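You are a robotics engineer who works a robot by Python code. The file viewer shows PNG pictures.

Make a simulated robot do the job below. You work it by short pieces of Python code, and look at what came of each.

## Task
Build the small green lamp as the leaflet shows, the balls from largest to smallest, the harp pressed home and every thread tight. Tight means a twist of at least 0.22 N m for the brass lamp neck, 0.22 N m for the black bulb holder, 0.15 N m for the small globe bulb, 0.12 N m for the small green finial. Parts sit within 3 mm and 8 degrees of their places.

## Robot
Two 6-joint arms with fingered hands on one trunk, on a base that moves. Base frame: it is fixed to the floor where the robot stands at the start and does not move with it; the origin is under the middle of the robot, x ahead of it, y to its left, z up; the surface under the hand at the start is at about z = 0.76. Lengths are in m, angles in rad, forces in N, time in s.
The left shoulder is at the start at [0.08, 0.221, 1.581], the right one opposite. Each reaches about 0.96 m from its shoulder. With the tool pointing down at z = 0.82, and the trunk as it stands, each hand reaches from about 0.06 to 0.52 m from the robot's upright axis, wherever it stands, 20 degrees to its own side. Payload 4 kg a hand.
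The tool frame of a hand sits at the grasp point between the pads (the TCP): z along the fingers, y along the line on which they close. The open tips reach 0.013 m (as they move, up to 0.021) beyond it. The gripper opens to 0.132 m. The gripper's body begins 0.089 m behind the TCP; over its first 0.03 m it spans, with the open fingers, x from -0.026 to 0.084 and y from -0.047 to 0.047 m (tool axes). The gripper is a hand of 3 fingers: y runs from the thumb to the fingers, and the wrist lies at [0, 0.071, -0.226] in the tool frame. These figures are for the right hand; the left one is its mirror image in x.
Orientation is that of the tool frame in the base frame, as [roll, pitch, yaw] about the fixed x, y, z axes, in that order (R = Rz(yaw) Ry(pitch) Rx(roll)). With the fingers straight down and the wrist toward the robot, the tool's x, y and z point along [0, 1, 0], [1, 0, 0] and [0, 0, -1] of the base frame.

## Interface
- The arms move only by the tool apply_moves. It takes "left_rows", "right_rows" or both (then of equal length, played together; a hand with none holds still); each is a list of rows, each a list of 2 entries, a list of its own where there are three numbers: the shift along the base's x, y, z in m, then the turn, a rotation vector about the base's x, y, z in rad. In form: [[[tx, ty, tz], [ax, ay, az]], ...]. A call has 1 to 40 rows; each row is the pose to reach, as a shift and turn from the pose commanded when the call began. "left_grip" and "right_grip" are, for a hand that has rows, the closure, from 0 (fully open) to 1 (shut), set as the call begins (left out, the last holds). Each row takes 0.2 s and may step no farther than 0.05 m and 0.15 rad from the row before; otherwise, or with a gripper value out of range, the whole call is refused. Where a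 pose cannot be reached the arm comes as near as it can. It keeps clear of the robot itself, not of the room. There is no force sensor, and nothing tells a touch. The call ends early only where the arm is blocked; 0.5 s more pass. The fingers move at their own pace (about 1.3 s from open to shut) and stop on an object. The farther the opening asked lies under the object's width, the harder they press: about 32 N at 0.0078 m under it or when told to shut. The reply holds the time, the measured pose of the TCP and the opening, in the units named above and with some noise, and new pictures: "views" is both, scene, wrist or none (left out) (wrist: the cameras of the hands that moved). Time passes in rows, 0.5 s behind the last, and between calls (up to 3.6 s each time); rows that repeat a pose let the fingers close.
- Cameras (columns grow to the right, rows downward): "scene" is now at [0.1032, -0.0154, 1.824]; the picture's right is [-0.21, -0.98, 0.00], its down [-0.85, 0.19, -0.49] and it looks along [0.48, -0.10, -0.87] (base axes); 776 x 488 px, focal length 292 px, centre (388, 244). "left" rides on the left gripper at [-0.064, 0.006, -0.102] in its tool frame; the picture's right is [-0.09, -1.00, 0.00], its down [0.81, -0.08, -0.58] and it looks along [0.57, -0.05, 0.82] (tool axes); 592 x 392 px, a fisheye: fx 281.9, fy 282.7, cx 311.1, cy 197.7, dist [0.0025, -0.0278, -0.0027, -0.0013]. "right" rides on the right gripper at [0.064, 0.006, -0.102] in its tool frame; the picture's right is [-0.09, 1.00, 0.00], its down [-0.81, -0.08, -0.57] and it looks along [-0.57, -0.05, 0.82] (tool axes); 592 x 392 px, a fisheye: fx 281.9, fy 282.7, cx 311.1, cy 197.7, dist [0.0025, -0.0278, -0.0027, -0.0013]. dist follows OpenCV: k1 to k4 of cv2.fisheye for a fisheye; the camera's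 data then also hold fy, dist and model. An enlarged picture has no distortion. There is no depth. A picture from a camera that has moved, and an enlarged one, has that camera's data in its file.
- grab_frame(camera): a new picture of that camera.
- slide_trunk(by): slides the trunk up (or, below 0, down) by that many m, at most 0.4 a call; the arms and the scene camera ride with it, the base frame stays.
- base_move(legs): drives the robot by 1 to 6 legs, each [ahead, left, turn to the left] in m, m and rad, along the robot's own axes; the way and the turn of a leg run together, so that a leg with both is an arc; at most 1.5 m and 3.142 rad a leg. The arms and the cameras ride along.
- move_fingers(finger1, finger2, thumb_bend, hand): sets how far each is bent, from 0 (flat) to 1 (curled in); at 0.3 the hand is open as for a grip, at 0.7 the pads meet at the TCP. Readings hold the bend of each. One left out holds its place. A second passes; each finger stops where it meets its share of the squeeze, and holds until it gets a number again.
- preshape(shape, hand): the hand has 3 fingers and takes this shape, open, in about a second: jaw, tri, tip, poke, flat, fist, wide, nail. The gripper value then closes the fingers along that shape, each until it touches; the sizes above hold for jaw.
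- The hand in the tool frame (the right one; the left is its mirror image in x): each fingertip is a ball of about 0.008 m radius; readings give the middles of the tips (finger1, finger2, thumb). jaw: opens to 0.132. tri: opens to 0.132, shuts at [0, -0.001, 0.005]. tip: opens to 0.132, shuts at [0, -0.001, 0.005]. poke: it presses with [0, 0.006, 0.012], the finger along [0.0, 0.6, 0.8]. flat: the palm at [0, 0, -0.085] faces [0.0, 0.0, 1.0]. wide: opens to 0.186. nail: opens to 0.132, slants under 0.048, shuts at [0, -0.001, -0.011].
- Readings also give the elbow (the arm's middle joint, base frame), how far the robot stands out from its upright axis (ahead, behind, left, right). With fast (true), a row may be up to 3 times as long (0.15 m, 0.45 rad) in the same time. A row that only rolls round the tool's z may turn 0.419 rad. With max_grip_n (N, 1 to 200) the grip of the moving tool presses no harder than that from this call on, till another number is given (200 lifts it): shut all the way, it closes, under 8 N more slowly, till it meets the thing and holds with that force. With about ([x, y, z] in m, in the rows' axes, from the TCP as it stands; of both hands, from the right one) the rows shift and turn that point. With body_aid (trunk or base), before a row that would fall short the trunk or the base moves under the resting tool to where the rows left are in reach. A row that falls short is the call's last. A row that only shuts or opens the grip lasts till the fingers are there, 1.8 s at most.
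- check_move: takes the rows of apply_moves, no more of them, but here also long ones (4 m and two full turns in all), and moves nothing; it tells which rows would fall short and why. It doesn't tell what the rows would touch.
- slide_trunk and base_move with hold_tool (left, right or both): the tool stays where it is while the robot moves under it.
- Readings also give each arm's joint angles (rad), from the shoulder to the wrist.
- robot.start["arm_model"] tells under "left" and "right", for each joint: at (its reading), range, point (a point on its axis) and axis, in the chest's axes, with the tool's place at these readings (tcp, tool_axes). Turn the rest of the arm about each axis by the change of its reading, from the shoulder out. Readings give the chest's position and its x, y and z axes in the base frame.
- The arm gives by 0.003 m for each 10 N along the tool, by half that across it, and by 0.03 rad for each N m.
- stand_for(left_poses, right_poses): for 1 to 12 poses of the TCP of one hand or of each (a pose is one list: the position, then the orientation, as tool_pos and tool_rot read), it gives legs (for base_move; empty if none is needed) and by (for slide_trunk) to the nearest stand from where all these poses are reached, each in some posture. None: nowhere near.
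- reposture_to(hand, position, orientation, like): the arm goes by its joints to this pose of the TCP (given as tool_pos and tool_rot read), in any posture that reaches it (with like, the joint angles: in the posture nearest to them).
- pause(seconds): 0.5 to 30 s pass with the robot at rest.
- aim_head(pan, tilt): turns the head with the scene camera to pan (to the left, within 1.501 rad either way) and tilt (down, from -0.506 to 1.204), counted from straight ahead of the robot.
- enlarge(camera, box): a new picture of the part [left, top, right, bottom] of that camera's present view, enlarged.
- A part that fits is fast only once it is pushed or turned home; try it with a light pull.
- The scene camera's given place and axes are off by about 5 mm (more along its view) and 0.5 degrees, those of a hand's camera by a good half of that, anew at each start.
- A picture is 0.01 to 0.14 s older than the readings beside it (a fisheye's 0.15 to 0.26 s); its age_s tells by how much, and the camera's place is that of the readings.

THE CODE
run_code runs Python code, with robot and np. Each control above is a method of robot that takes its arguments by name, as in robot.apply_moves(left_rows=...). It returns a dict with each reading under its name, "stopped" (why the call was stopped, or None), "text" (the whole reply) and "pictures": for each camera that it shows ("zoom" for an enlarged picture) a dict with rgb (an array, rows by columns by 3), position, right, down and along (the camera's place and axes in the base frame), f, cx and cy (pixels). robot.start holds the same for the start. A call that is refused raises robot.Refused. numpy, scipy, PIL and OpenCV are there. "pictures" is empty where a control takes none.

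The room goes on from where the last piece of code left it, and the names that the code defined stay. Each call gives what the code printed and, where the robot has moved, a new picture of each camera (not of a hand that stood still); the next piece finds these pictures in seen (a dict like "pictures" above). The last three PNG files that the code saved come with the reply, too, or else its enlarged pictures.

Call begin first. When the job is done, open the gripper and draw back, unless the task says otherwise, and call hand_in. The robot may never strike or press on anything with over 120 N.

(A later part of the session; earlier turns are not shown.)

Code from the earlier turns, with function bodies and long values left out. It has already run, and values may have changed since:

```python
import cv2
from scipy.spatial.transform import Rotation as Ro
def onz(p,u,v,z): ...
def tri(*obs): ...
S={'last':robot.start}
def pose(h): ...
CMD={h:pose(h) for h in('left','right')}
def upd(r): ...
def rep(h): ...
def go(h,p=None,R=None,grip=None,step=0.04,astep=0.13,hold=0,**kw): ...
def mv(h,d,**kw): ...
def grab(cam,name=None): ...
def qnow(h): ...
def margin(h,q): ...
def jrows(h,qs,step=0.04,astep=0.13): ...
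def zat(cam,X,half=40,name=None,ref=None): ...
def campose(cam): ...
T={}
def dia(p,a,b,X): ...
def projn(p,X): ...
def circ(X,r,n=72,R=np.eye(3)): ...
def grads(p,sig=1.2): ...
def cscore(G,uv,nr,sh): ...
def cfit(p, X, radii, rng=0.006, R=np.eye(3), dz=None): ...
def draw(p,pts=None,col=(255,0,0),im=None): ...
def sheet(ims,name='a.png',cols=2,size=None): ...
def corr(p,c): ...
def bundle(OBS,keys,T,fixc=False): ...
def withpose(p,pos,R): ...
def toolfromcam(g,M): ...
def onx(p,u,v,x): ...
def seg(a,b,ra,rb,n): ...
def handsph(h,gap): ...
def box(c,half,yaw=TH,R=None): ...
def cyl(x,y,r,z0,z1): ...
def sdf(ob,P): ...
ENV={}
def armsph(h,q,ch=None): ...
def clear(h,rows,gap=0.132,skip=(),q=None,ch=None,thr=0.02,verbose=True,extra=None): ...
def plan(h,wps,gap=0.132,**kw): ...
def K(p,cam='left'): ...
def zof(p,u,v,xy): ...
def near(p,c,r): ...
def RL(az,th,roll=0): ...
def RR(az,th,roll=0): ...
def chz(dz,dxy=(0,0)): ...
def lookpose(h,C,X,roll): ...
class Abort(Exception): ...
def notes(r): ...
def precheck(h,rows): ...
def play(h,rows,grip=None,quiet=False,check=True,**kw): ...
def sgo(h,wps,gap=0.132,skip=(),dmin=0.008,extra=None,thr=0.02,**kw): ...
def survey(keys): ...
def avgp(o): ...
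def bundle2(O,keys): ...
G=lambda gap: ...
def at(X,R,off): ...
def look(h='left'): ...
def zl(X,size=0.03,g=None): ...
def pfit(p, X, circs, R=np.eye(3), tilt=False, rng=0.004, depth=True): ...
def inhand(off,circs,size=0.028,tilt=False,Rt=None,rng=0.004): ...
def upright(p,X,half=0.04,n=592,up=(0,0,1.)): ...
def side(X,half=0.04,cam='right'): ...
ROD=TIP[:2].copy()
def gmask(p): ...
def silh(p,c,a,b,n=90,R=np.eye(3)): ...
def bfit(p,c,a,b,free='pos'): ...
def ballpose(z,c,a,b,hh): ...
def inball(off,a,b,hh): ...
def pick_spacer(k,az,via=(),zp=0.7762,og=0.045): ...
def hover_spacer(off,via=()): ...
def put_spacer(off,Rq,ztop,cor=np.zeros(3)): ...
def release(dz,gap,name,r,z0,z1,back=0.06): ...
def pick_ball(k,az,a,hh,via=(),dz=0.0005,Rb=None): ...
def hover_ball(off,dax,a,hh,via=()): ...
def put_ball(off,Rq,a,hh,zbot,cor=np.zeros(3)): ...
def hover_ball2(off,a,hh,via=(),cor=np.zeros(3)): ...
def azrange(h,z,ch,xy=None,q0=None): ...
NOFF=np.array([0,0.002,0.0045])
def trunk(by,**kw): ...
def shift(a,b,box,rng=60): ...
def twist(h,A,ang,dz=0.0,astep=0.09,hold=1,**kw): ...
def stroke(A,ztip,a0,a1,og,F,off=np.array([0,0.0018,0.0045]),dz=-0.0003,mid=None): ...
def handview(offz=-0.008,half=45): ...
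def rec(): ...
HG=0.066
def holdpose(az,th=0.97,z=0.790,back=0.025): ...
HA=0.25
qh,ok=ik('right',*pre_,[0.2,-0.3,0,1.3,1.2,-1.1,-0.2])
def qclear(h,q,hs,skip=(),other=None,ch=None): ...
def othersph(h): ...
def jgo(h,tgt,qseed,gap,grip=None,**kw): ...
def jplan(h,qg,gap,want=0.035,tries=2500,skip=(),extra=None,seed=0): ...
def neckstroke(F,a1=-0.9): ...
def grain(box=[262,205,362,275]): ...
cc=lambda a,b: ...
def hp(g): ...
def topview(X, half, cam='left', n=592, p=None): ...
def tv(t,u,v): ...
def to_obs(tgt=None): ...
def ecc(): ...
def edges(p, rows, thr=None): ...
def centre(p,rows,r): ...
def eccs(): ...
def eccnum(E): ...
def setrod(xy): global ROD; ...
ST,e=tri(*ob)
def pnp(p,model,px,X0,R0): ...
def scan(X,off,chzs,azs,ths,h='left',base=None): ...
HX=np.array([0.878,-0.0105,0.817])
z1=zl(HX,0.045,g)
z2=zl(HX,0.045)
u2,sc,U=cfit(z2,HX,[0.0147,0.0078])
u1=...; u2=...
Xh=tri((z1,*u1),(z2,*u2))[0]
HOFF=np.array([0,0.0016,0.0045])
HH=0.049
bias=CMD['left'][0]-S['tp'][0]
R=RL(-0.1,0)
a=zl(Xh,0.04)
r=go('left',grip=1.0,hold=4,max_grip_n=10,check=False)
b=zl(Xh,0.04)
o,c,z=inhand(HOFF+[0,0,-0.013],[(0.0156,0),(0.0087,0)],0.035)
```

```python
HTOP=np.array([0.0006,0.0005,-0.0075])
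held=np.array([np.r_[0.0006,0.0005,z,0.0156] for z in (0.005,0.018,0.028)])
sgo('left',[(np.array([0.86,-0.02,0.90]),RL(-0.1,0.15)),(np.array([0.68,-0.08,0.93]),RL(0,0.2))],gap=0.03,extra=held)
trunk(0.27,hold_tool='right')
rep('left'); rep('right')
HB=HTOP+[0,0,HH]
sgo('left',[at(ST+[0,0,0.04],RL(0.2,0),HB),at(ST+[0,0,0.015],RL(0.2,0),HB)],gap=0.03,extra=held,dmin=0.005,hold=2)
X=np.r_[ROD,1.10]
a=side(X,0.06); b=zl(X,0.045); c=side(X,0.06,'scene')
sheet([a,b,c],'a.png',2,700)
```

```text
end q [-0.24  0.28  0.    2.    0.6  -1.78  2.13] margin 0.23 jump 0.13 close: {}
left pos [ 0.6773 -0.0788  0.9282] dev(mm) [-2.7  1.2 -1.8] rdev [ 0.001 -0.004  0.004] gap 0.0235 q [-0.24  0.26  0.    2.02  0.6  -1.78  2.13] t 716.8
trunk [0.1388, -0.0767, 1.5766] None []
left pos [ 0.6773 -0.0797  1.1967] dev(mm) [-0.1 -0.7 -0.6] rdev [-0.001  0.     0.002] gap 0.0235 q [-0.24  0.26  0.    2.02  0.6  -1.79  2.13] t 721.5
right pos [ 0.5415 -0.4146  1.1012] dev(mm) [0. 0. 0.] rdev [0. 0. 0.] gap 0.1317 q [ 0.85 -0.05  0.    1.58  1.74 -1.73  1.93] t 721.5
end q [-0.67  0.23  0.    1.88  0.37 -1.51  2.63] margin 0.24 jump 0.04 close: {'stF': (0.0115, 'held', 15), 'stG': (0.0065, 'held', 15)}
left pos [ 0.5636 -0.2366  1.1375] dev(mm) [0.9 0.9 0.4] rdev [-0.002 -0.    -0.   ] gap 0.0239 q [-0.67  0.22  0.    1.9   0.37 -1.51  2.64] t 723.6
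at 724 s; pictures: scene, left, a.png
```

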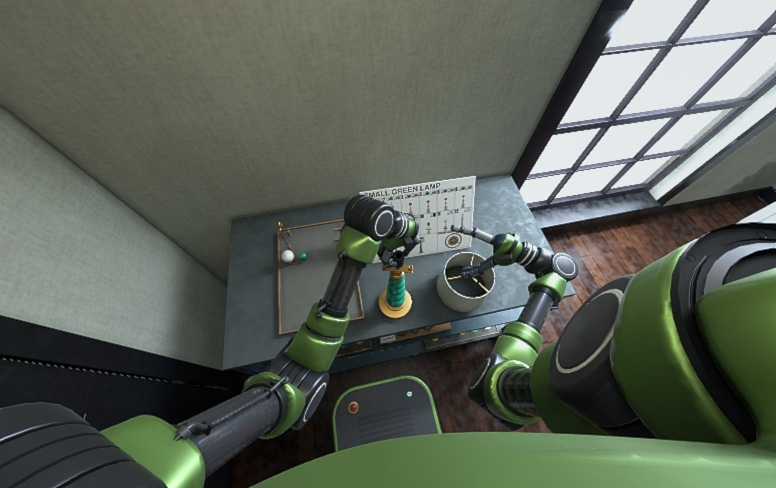

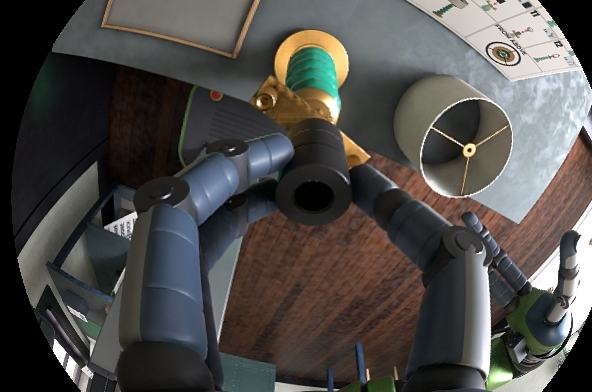

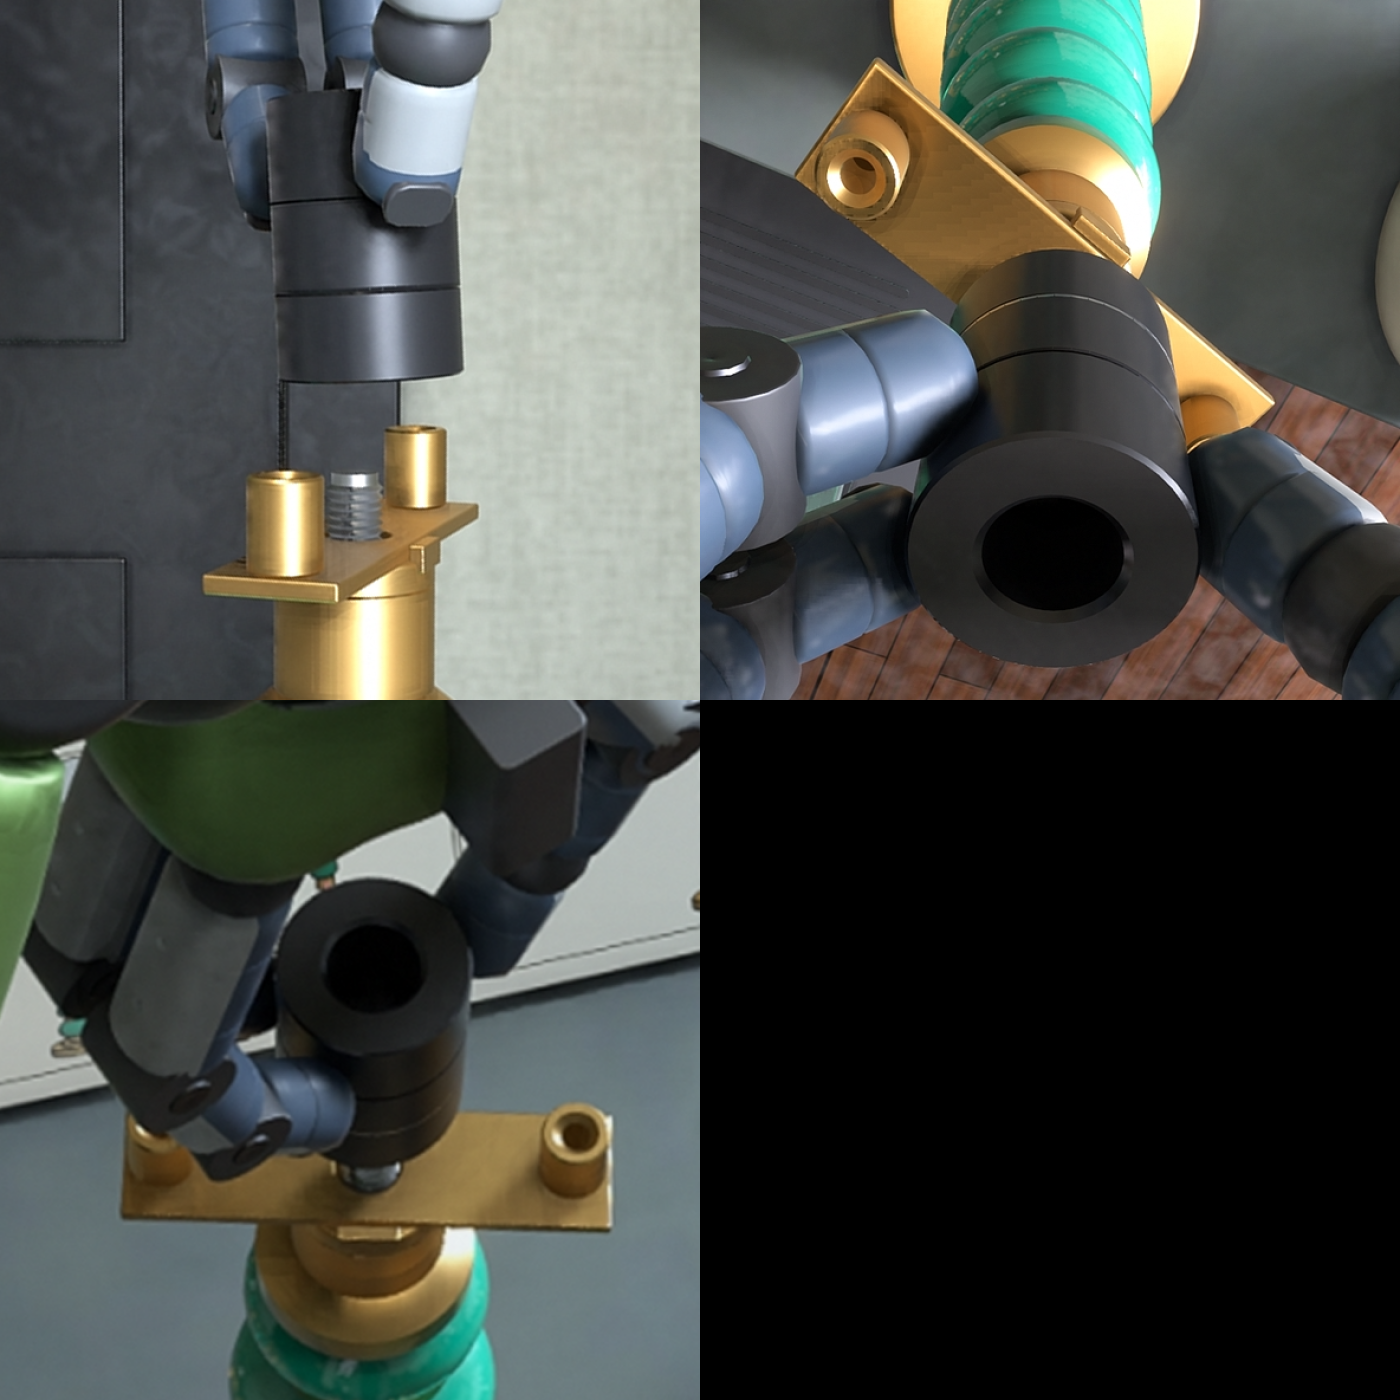

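```python
rt=a['right'].copy(); al=a['along'].copy(); al[2]=0; al/=np.linalg.norm(al); print(rt,al,c['right'])
p,R=CMD['left']; Bp=p+R@HB
Q=Ro.from_rotvec(al*0.032).as_matrix(); print(Q@[0,0,1])
go('left',*at(Bp-rt*0.0028+[0,0,-0.010],Q@R,HB),step=0.006,hold=2)
X=np.r_[ROD,1.095]
a=side(X,0.045); b=zl(X,0.045); c=side(X,0.045,'scene')
sheet([a,b,c],'a.png',2,700)
```

```text
[ 0.9964 -0.0849  0.    ] [0.0849 0.9964 0.    ] [-0.3756 -0.9268  0.    ]
[ 0.0319 -0.0027  0.9995]
left pos [ 0.5614 -0.2378  1.1276] dev(mm) [ 0.2 -0.4  0.6] rdev [-0.001  0.002 -0.001] gap 0.0239 q [-0.66  0.22  0.    1.86  0.39 -1.51  2.64] t 724.5
at 725 s; pictures: scene, left, a.png
```

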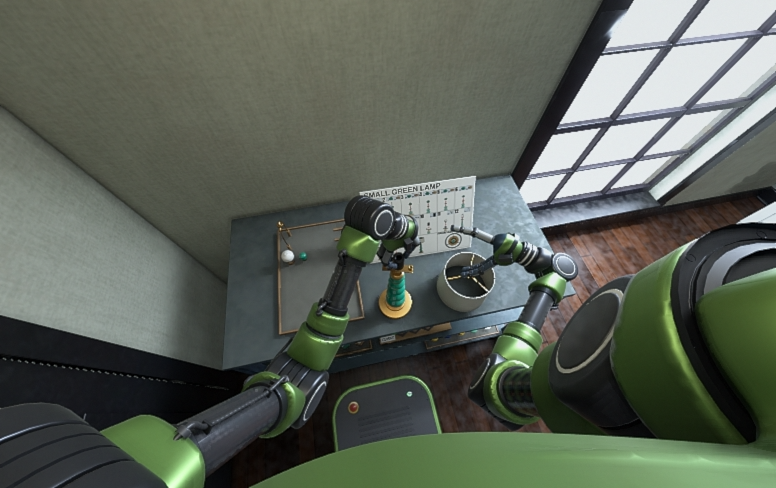

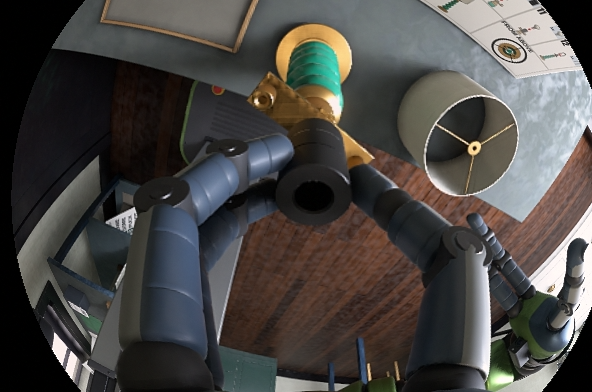

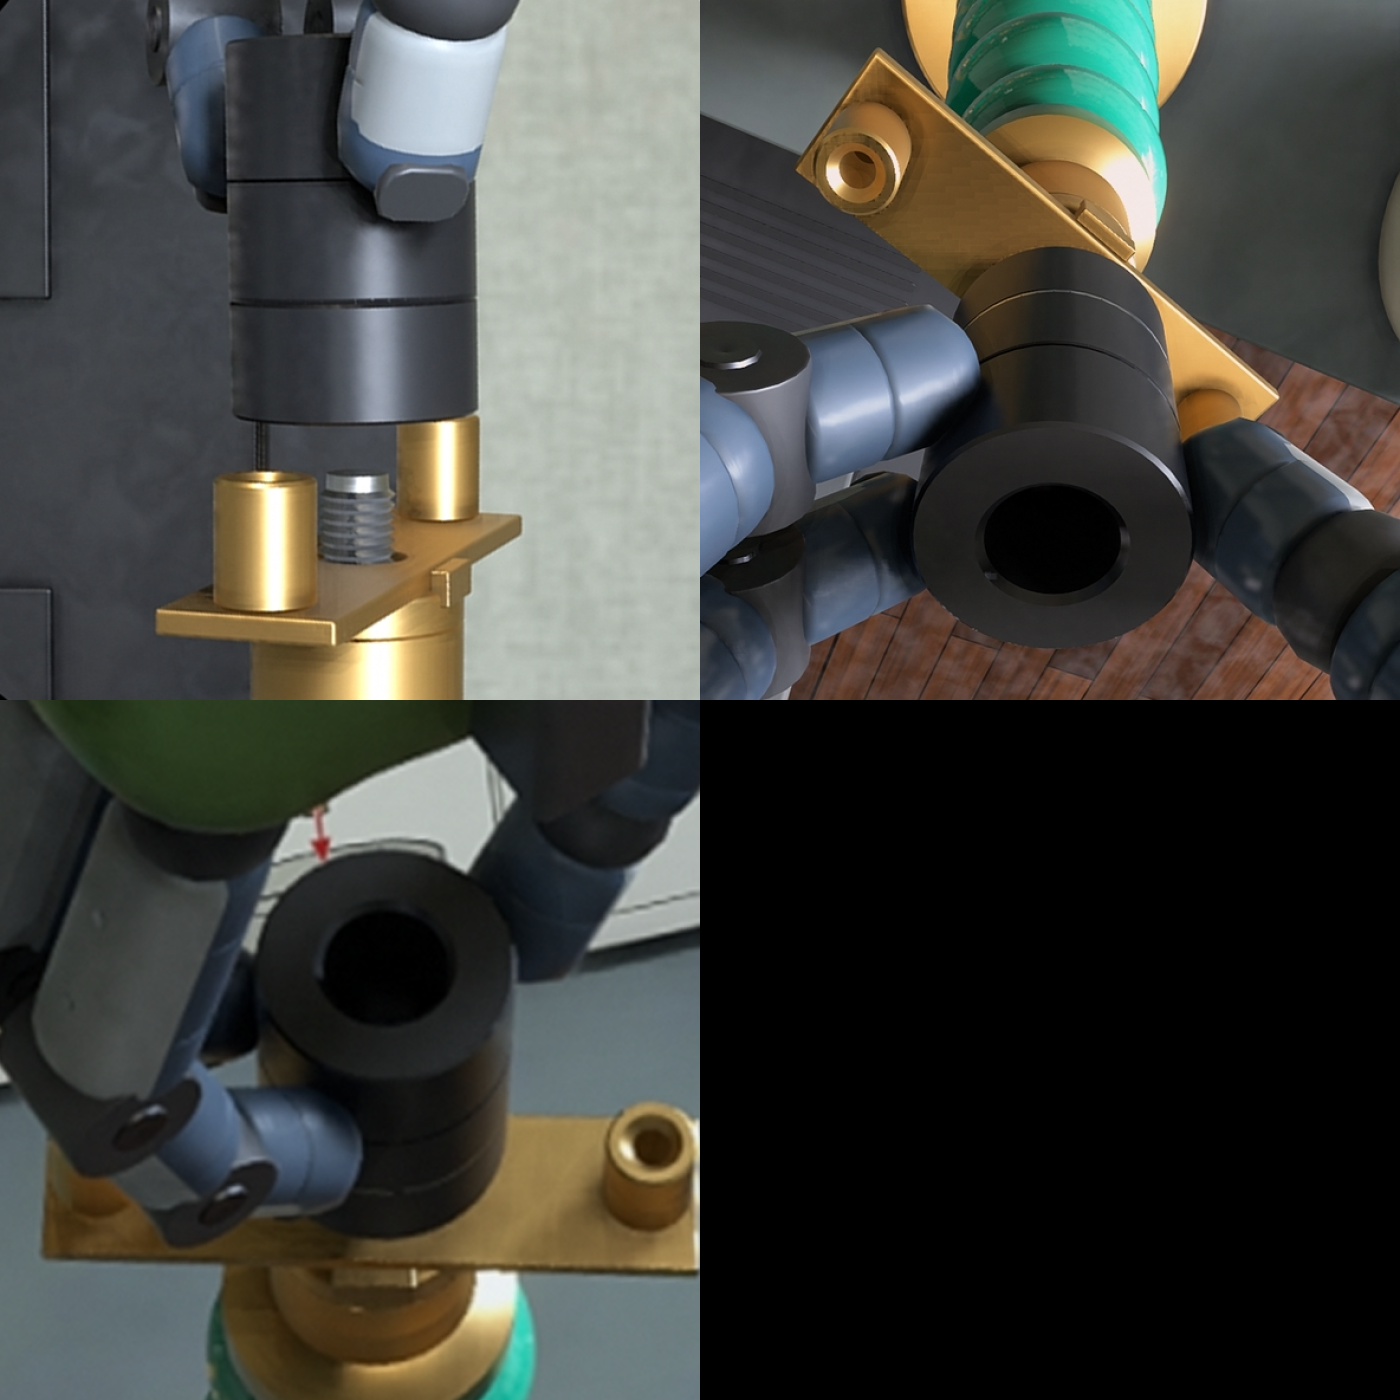

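```python
p,R=CMD['left']; Bp=p+R@HB
Q=Ro.from_rotvec(al*0.008).as_matrix()
go('left',*at(Bp+[0.0003,0.0010,-0.003],Q@R,HB),step=0.006,hold=2)
a=side(X,0.045); c=side(X,0.045,'scene')
sheet([a,c],'a.png',2,700)
```

```text
left pos [ 0.5618 -0.2366  1.1243] dev(mm) [-0.1 -0.2  0.3] rdev [ 0.001  0.002 -0.002] gap 0.0239 q [-0.66  0.22  0.    1.86  0.4  -1.51  2.64] t 725.3
at 725 s; pictures: scene, left, a.png
```

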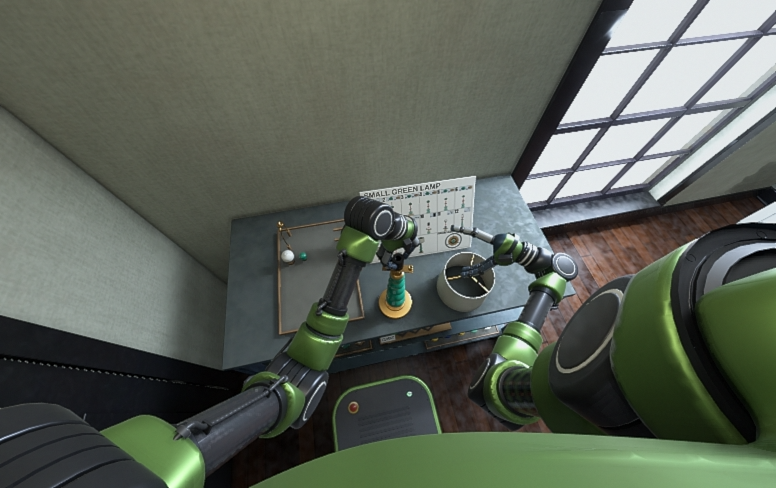

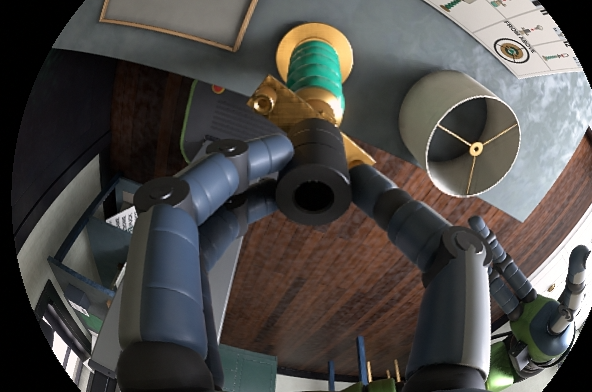

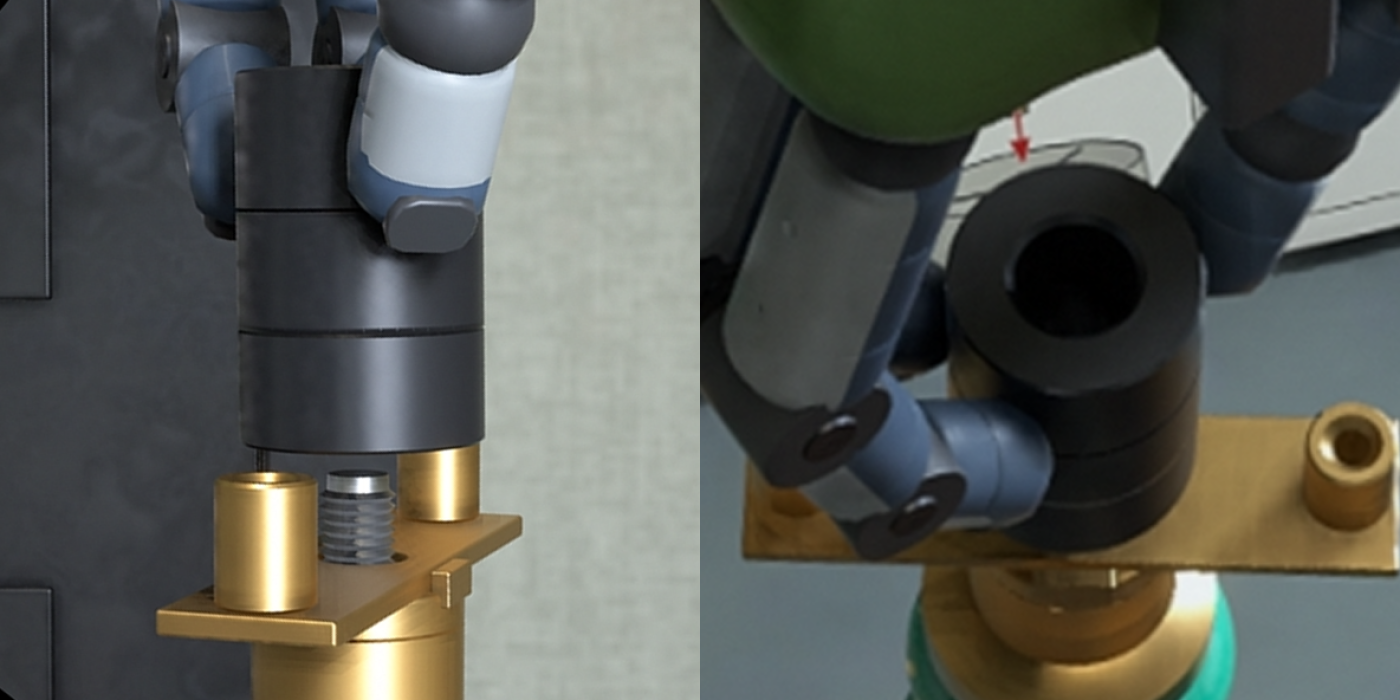

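```python
mv('left',[-0.0004,0,-0.003],hold=1)
ims=[]
for i in range(4):
    mv('left',[0,0,-0.0022],hold=1); ims.append(side(X,0.045))
    if pose('left')[0][2]-CMD['left'][0][2]>0.0016: break
sheet(ims,'a.png',2,600)
```

```text
left pos [ 0.5615 -0.236   1.1223] dev(mm) [0.  0.4 1.3] rdev [ 0.001  0.004 -0.001] gap 0.0239 q [-0.66  0.22  0.    1.85  0.4  -1.5   2.64] t 726.1
left pos [ 0.5615 -0.2374  1.1193] dev(mm) [ 0.  -1.   0.5] rdev [ 0.001  0.004 -0.001] gap 0.0239 q [-0.66  0.22  0.    1.84  0.4  -1.5   2.64] t 726.6
left pos [ 0.5613 -0.2362  1.1179] dev(mm) [-0.2  0.2  1.3] rdev [ 0.001  0.004 -0.001] gap 0.0239 q [-0.65  0.22  0.    1.84  0.4  -1.49  2.63] t 727.2
left pos [ 0.5631 -0.2381  1.1144] dev(mm) [ 1.6 -1.7  0. ] rdev [ 0.001  0.004 -0.001] gap 0.0238 q [-0.65  0.22  0.    1.83  0.4  -1.48  2.63] t 728.3
left pos [ 0.5606 -0.2368  1.1145] dev(mm) [-0.9 -0.4  2.3] rdev [-0.     0.004 -0.001] gap 0.0241 q [-0.65  0.22  0.    1.83  0.4  -1.48  2.62] t 729.0
at 729 s; pictures: scene, left, a.png
```

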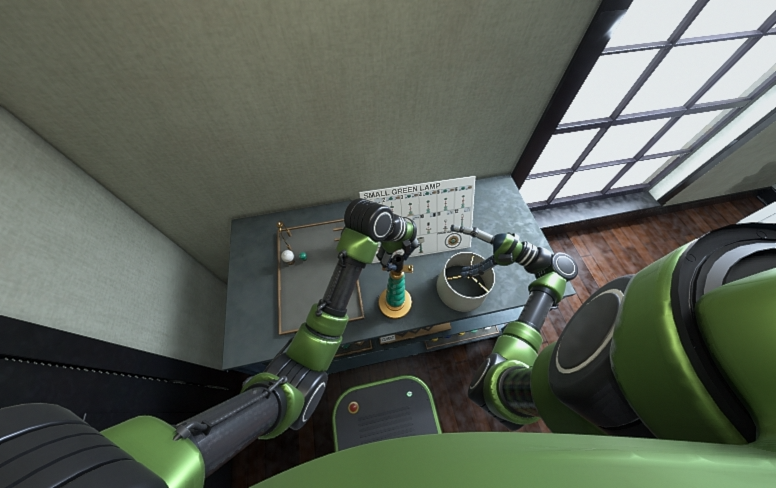

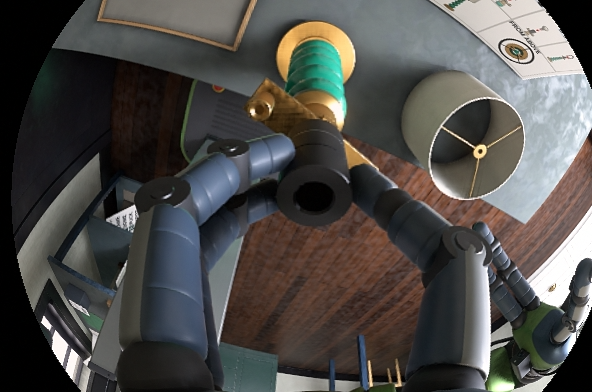

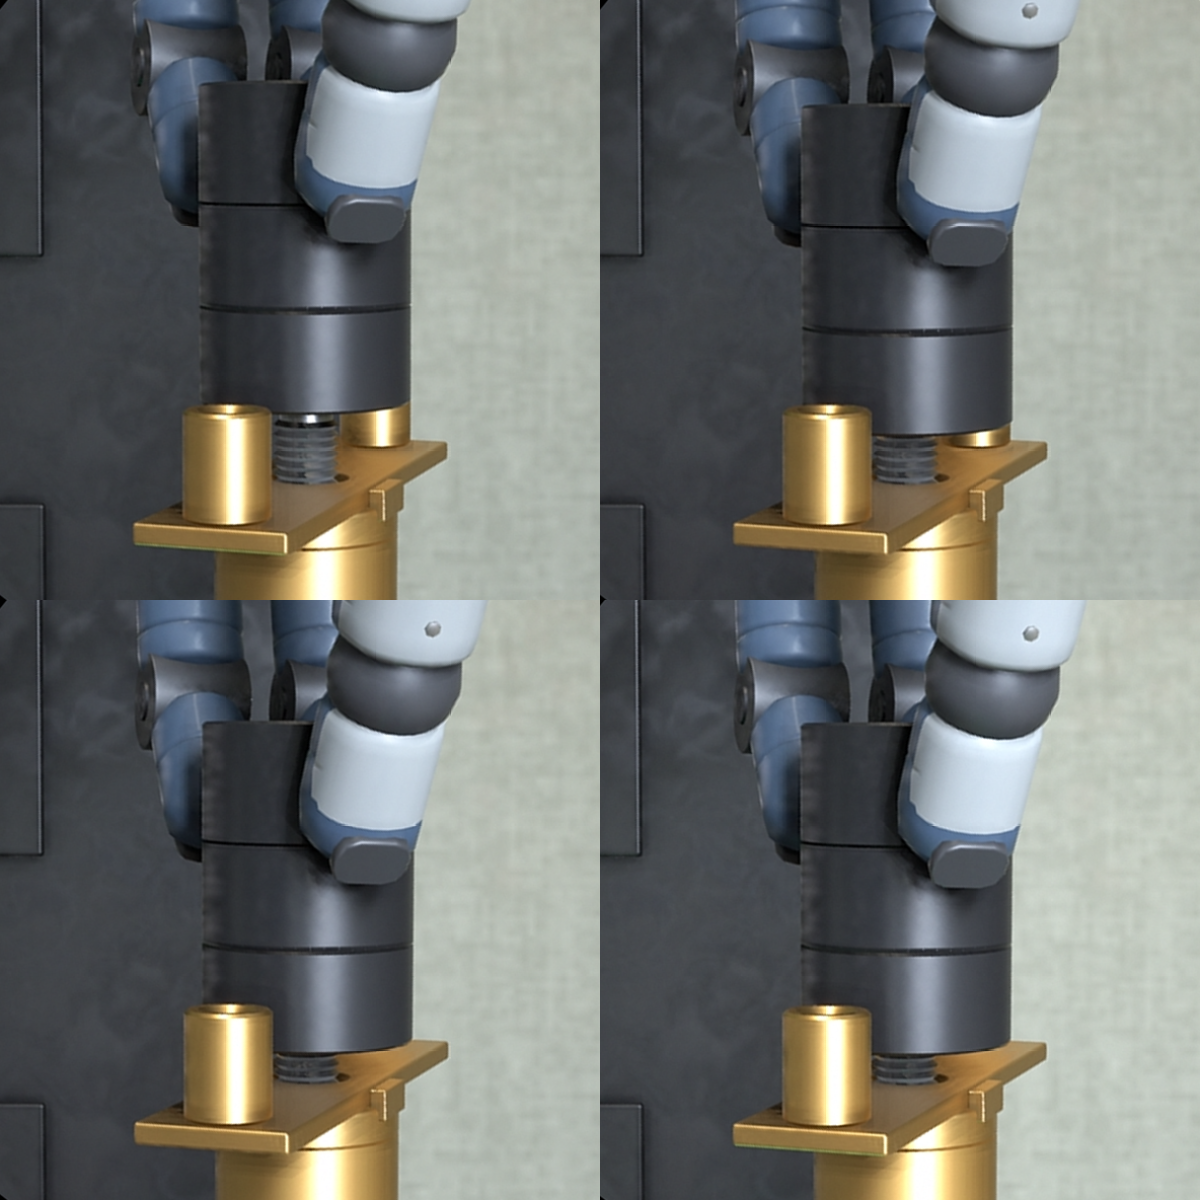

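```python
p,R=CMD['left']; AX=(p+R@HB)[:2]; print(AX,ROD)
mv('left',[0,0,0.0006],quiet=True)
s0=side(X,0.045)
r=twist('left',AX,-1.0,dz=-0.0002); print(r['left_fingertips'])
s1=side(X,0.045)
go('left',grip=G(0.045),hold=2,check=False)
s2=side(X,0.045)
print('holder',shift(s0,s1,(195,310,400,345)),shift(s0,s2,(195,310,400,345)),'saddle',shift(s0,s2,(120,490,300,560)))
sheet([s0,s1,s2],'a.png',3,460)
```

```text
[ 0.5591 -0.2359] [ 0.562  -0.2371]
left pos [ 0.562  -0.2385  1.1143] dev(mm) [ 2.  -0.4  1.7] rdev [-0.001  0.     0.002] gap 0.0247 q [-0.62  0.37  0.    1.61  0.75 -1.96  1.81] t 732.4
[[-0.0123, 0.0174, 0.0054], [0.0126, 0.0195, 0.007], [0.0005, -0.0221, 0.0035]]
left pos [ 0.5603 -0.2393  1.1141] dev(mm) [ 0.3 -1.2  1.5] rdev [-0.001  0.002  0.001] gap 0.0461 q [-0.62  0.37  0.    1.61  0.75 -1.96  1.81] t 734.0
holder (array([-2,  2]), 0.99) (array([0, 1]), 0.99) saddle (array([0, 0]), 0.99)
at 734 s; pictures: scene, left, a.png
```

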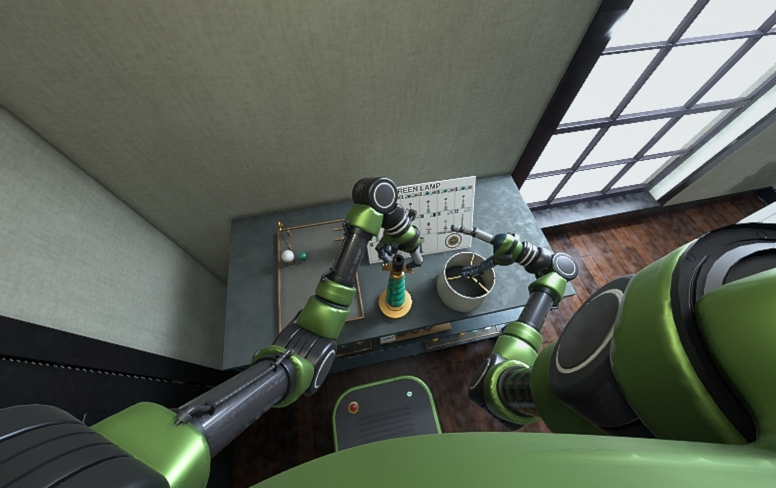

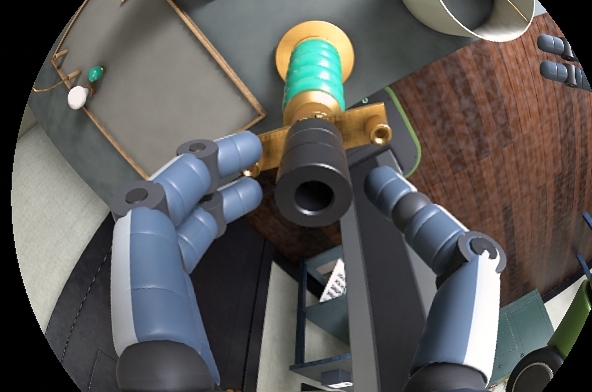

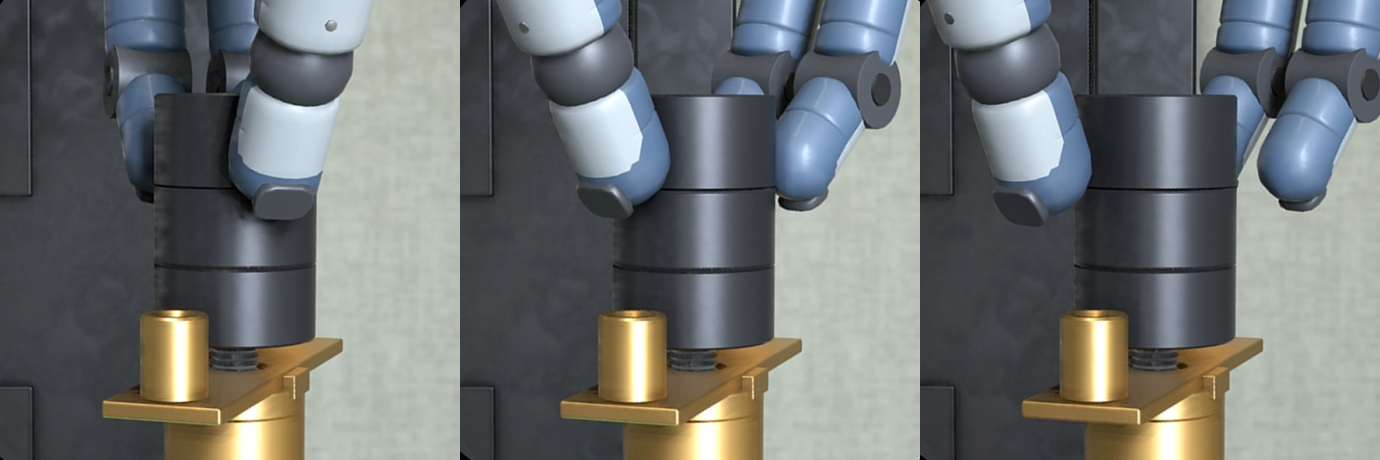

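```python
def sshift(a,b,box,rng=40):
    x0,y0,x1,y1=box; A=cv2.cvtColor(np.asarray(a['rgb']),cv2.COLOR_RGB2GRAY)[y0:y1,x0:x1]; Bm=cv2.cvtColor(np.asarray(b['rgb']),cv2.COLOR_RGB2GRAY)
    X0,Y0=max(0,x0-rng),max(0,y0-rng); m=cv2.matchTemplate(Bm[Y0:y1+rng,X0:x1+rng],A,cv2.TM_CCOEFF_NORMED); _,v,_,l=cv2.minMaxLoc(m); i,j=l; d=np.zeros(2)
    if 0<i<m.shape[1]-1: d[0]=0.5*(m[j,i-1]-m[j,i+1])/(m[j,i-1]-2*m[j,i]+m[j,i+1]-1e-12)
    if 0<j<m.shape[0]-1: d[1]=0.5*(m[j-1,i]-m[j+1,i])/(m[j-1,i]-2*m[j,i]+m[j+1,i]-1e-12)
    return np.array([i+X0-x0,j+Y0-y0])+d,round(v,2)
def rzdev(h='left'): return Ro.from_matrix(pose(h)[1]@CMD[h][1].T).as_rotvec()[2]
def swing(A,ztip,a0,off):
    p,R=CMD['left']; az=np.arctan2(-R[1,0],-R[0,0]); n=max(3,int(np.ceil(abs(a0-az)/0.13))); o0=R.T@(np.r_[A[:2],(p+R@off)[2]]-p); z0=(p+R@off)[2]
    rows=[at(np.r_[A[:2],z0+(ztip-z0)*min(1,i/3)],RL(az+(a0-az)*i/n,0),o0+(off-o0)*min(1,i/3)) for i in range(1,n+1)]
    play('left',rows+[rows[-1]],quiet=True)
def tips(): return np.array(S['last']['left_fingertips'])
def stroke2(A,ztip,a0,a1,og,F,off,dz=-0.0003,parts=1,asym=0.006,gripv=1.0):
    swing(A,ztip,a0,off)
    go('left',grip=gripv,hold=3,max_grip_n=F,quiet=True,check=False); f0=tips(); out=[]
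    if abs(f0[0,1]-f0[1,1])>asym: print('off centre at grip',f0); go('left',grip=G(og),hold=1,quiet=True,check=False); raise Abort('off centre')
    bad=False
    for k in range(parts):
        twist('left',A,(a1-a0)/parts,dz=dz/parts,quiet=True,hold=1 if k==parts-1 else 0); f1=tips(); out.append(round(rzdev(),4))
        if abs(f1[0,1]-f1[1,1])>asym or abs((f1[0,1]+f1[1,1])/2-f1[2,1]-(f0[0,1]+f0[1,1])/2+f0[2,1])>0.004: bad=True; break
    dev=np.round((pose('left')[0]-CMD['left'][0])*1000,1)
    go('left',grip=G(og),hold=1,quiet=True,check=False); r1=rzdev()
    print('tips y',np.round(f0[:,1]*1000,1),np.round(f1[:,1]*1000,1),'x',np.round(f1[:,0]*1000,1),'dev',dev,'rz',out,'open',round(r1,4))
    if bad: raise Abort('part left the centre of the grip')
o,c,z=inhand(HTOP,[(0.0156,0),(0.0087,0)],0.035); p,R=S['tp']; print('top',p+R@o, 'CMD top',CMD['left'][0]+CMD['left'][1]@o)
AX=np.array([0.5615,-0.2363]); ZT=1.1085; ref=s2; ims=[c]
def meas():
    s=side(X,0.045); h,v=sshift(ref,s,(215,325,385,365)); d,w=sshift(ref,s,(120,490,300,560)); k=0.09/592*1000
    print('   holder down %.2f mm (%.2f)  saddle end'%((h[1]-d[1])*k,v),np.round(d*k,2),w); return s
for i in range(3):
    stroke2(AX,ZT,0.45,-0.8,0.045,10,HOFF); ims.append(meas()); ZT-=0.0003
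sheet(ims,'a.png',2,500)
```

```text
inhand [-0.0001  0.0003 -0.0086] axis [0. 0. 1.] score 0.495
top [ 0.5605 -0.2388  1.1221] CMD top [ 0.5604 -0.2383  1.1212]
tips y [ 16.9  19.6 -22.1] [ 16.9  19.6 -22.1] x [-11.5  12.1  -0.4] dev [ 1.5 -1.9  2. ] rz [np.float64(-0.0026)] open -0.0046
   holder down 0.30 mm (1.00)  saddle end [-0.17  0.02] 0.99
tips y [ 21.6  21.2 -19.5] [ 20.2  19.9 -21.3] x [-11.8  11.9   0.4] dev [ 0.6 -1.1  1.5] rz [np.float64(-0.0056)] open -0.0056
   holder down 0.64 mm (0.99)  saddle end [-0.17 -0.11] 0.99
tips y [ 19.2  21.5 -20.6] [ 19.2  21.5 -20.6] x [-12.3  12.    0. ] dev [ 0.  -1.3  1.9] rz [np.float64(-0.0046)] open -0.0046
   holder down 0.90 mm (1.00)  saddle end [-0.11 -0.02] 0.99
at 763 s; pictures: scene, a.png
```

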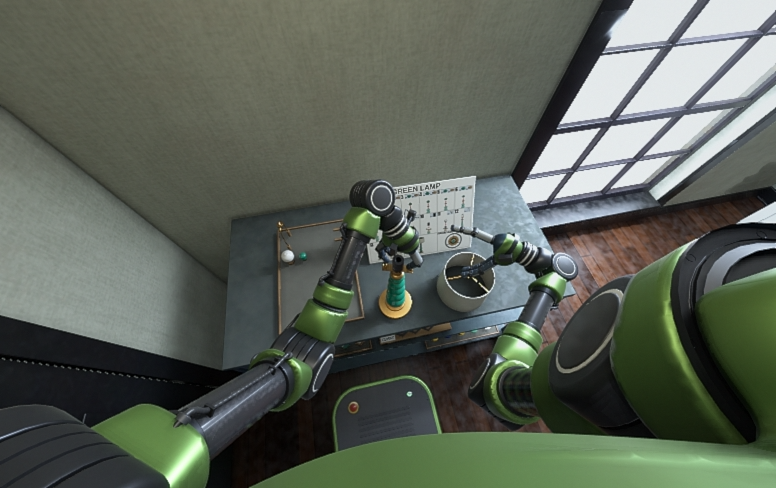

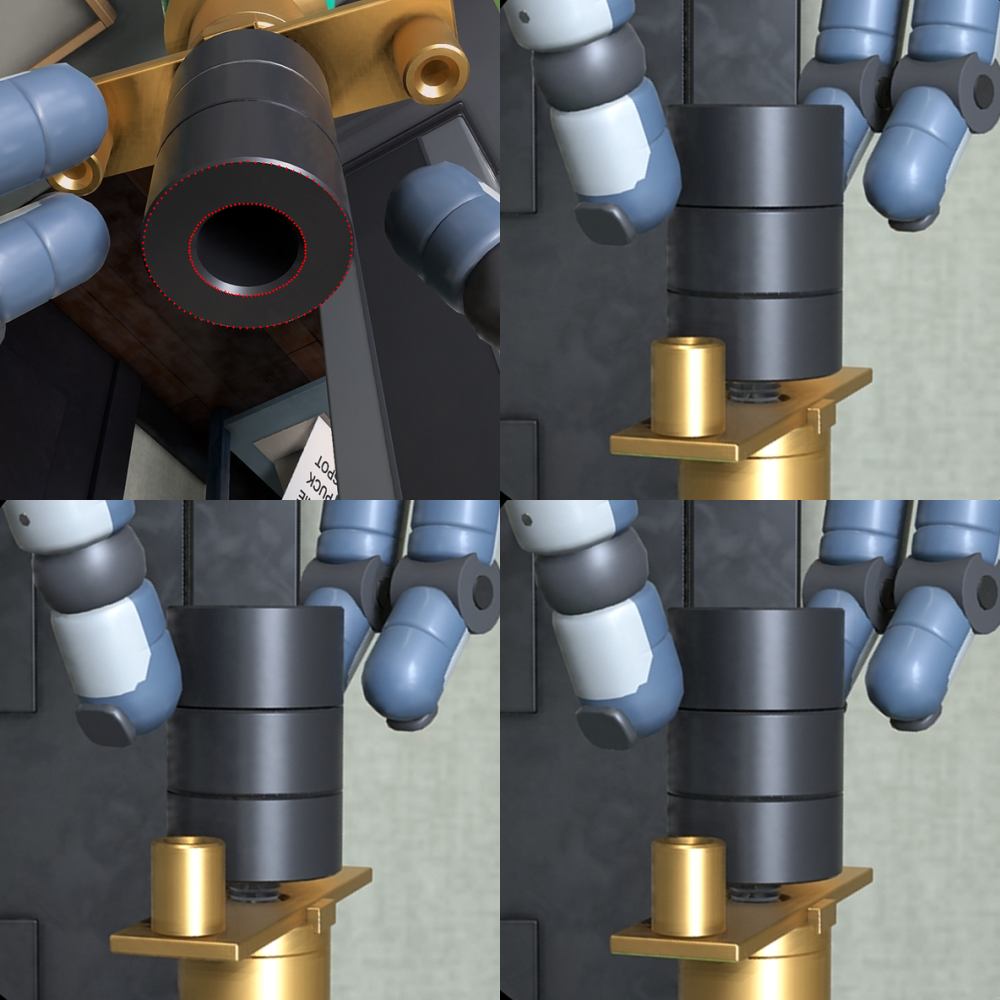

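```python
def meas():
    s=side(X,0.045); h,v=sshift(ref,s,(215,325,385,365)); d,w=sshift(ref,s,(120,490,300,560)); k=0.09/592*1000
    print('   holder down %.2f mm (%.2f)  saddle end'%((h[1]-d[1])*k,v),np.round(d*k,2),w); return s,(h[1]-d[1])*k,d[0]*k
AX=np.array([0.5613,-0.2367]); last=0.9
for i in range(10):
    stroke2(AX,ZT,0.45,-0.8,0.045,10,HOFF); s,dn,sd=meas(); ZT-=0.0003
    if dn-last<0.18 or abs(sd)>0.7: break
    last=dn
sheet([side(np.r_[ROD,1.075],0.03)],'a.png',2,700)
```

```text
tips y [ 21.2  21.  -20.1] [ 20.3  20.  -21.1] x [-11.9  11.9  -0.5] dev [ 0.  -1.6  1.2] rz [np.float64(-0.0076)] open -0.0036
   holder down 1.21 mm (0.99)  saddle end [-0.12  0.09] 0.99
tips y [ 19.4  22.1 -20.6] [ 18.6  22.1 -20.6] x [-11.8  12.2   0.4] dev [ 1.  -1.8 -0.1] rz [np.float64(-0.0036)] open -0.0056
   holder down 1.52 mm (1.00)  saddle end [-0.28 -0.01] 0.99
tips y [ 20.2  20.6 -21.3] [ 20.2  20.6 -21.9] x [-11.9  11.8  -0.4] dev [ 0.8 -2.2  1.1] rz [np.float64(-0.0006)] open -0.0006
   holder down 1.82 mm (1.00)  saddle end [-0.05  0.03] 0.99
tips y [ 19.2  22.8 -20.1] [ 19.2  21.1 -20.7] x [-11.7  11.5   0.6] dev [ 0.4 -2.1  2.2] rz [np.float64(-0.0006)] open 0.0004
   holder down 2.13 mm (0.99)  saddle end [-0.18  0.04] 0.99
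tips y [ 20.3  20.5 -21. ] [ 19.5  19.9 -21. ] x [-11.6  11.9   0.3] dev [-0.9 -0.8  0.9] rz [np.float64(-0.0056)] open -0.0056
   holder down 2.45 mm (0.99)  saddle end [-0.23  0.03] 0.99
tips y [ 20.   21.3 -19.5] [ 20.   21.3 -19.5] x [-13.1  11.4  -0.4] dev [ 0.  -2.3  2.5] rz [np.float64(0.0004)] open 0.0024
   holder down 2.74 mm (0.99)  saddle end [-0.19  0.08] 0.99
tips y [ 18.6  21.1 -21.4] [ 18.1  19.9 -21.4] x [-12.3  12.    1.1] dev [ 0.2 -2.1  0.7] rz [np.float64(-0.0016)] open -0.0046
   holder down 3.05 mm (1.00)  saddle end [-0.36 -0.01] 0.99
tips y [ 20.4  20.7 -21.4] [ 20.1  19.9 -21. ] x [-11.7  11.7  -0.5] dev [ 1.5 -1.6  1.3] rz [np.float64(-0.0036)] open -0.0036
   holder down 3.38 mm (0.99)  saddle end [-0.29 -0.11] 0.99
tips y [ 18.6  20.8 -21.1] [ 18.3  20.8 -20.8] x [-12.4  11.7   0. ] dev [ 0.9 -1.7 -0.7] rz [np.float64(-0.0036)] open -0.0046
   holder down 3.66 mm (1.00)  saddle end [-0.28 -0.  ] 0.99
tips y [ 20.1  19.9 -21.2] [ 20.1  19.3 -21.2] x [-11.3  11.9   0.3] dev [-1.3 -0.8  0.9] rz [np.float64(0.0014)] open 0.0014
   holder down 3.94 mm (0.99)  saddle end [-0.23  0.13] 0.99
at 856 s; pictures: scene, a.png
```

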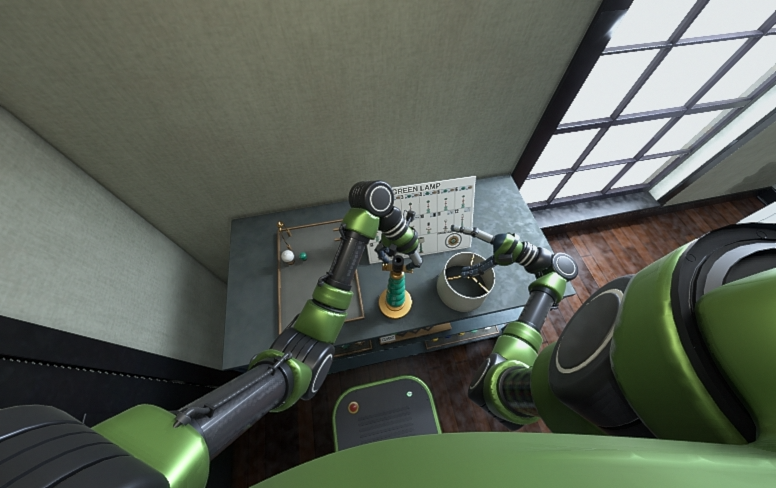

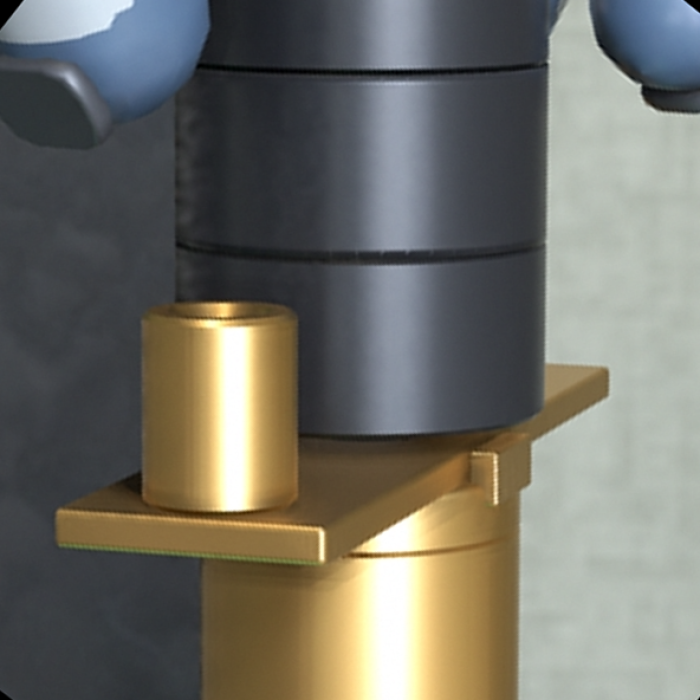

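```python
ENV['stH']=cyl(*ROD,0.016,1.069,1.119)
print(qh,HA,HG)
jgo('right',holdpose(HA,z=0.825,back=0.075),qh,0.09,grip=G(HG),want=0.03)
upd(robot.move_fingers(finger1=0.33,hand='right'))
sgo('right',[holdpose(HA,z=0.803)],gap=HG,skip=['stB'],dmin=0.004,step=0.02,hold=1)
print(S['last']['right_fingertips'])
sheet([side(np.r_[ROD,0.80],0.1,'scene'),grab('right')],'a.png',2,600)
```

```text
[ 0.4439 -0.4455  0.      1.3982  1.0909 -1.3143 -0.2482] 0.25 0.066
end clearances 0.094 0.035
path [[ 0.58 -0.31  0.    1.73  1.12 -1.45  1.35]
 [ 0.41 -0.33  0.    1.65  1.03 -1.43  1.43]
 [ 0.32 -0.41  0.    1.59  1.29 -1.35  1.3 ]
 [ 0.31 -0.34  0.    1.24  1.17 -1.2  -0.25]]
right pos [ 0.4895 -0.2544  0.8322] dev(mm) [ 0.7  0.5 -0.2] rdev [ 0.006 -0.005 -0.001] gap 0.0666 q [ 0.32 -0.35  0.    1.24  1.18 -1.2  -0.26] t 861.8
end q [ 0.16 -0.19  0.    1.03  1.28 -1.07 -0.27] margin 0.84 jump 0.06 close: {'lbase': (0.0127, 'tip', 3), 'lstep': (0.0096, 'tip', 3), 'stA': (0.0177, 'tip', 3)}
right pos [ 0.537  -0.2441  0.8097] dev(mm) [-0.2 -1.6 -0.7] rdev [ 0.007 -0.001  0.001] gap 0.0968 q [ 0.17 -0.2   0.    1.05  1.28 -1.08 -0.27] t 864.3
[[0.0119, 0.0689, 0.004], [-0.0126, 0.0411, 0.0052], [0.0003, -0.0417, 0.0049]]
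at 864 s; pictures: scene, right, a.png
```

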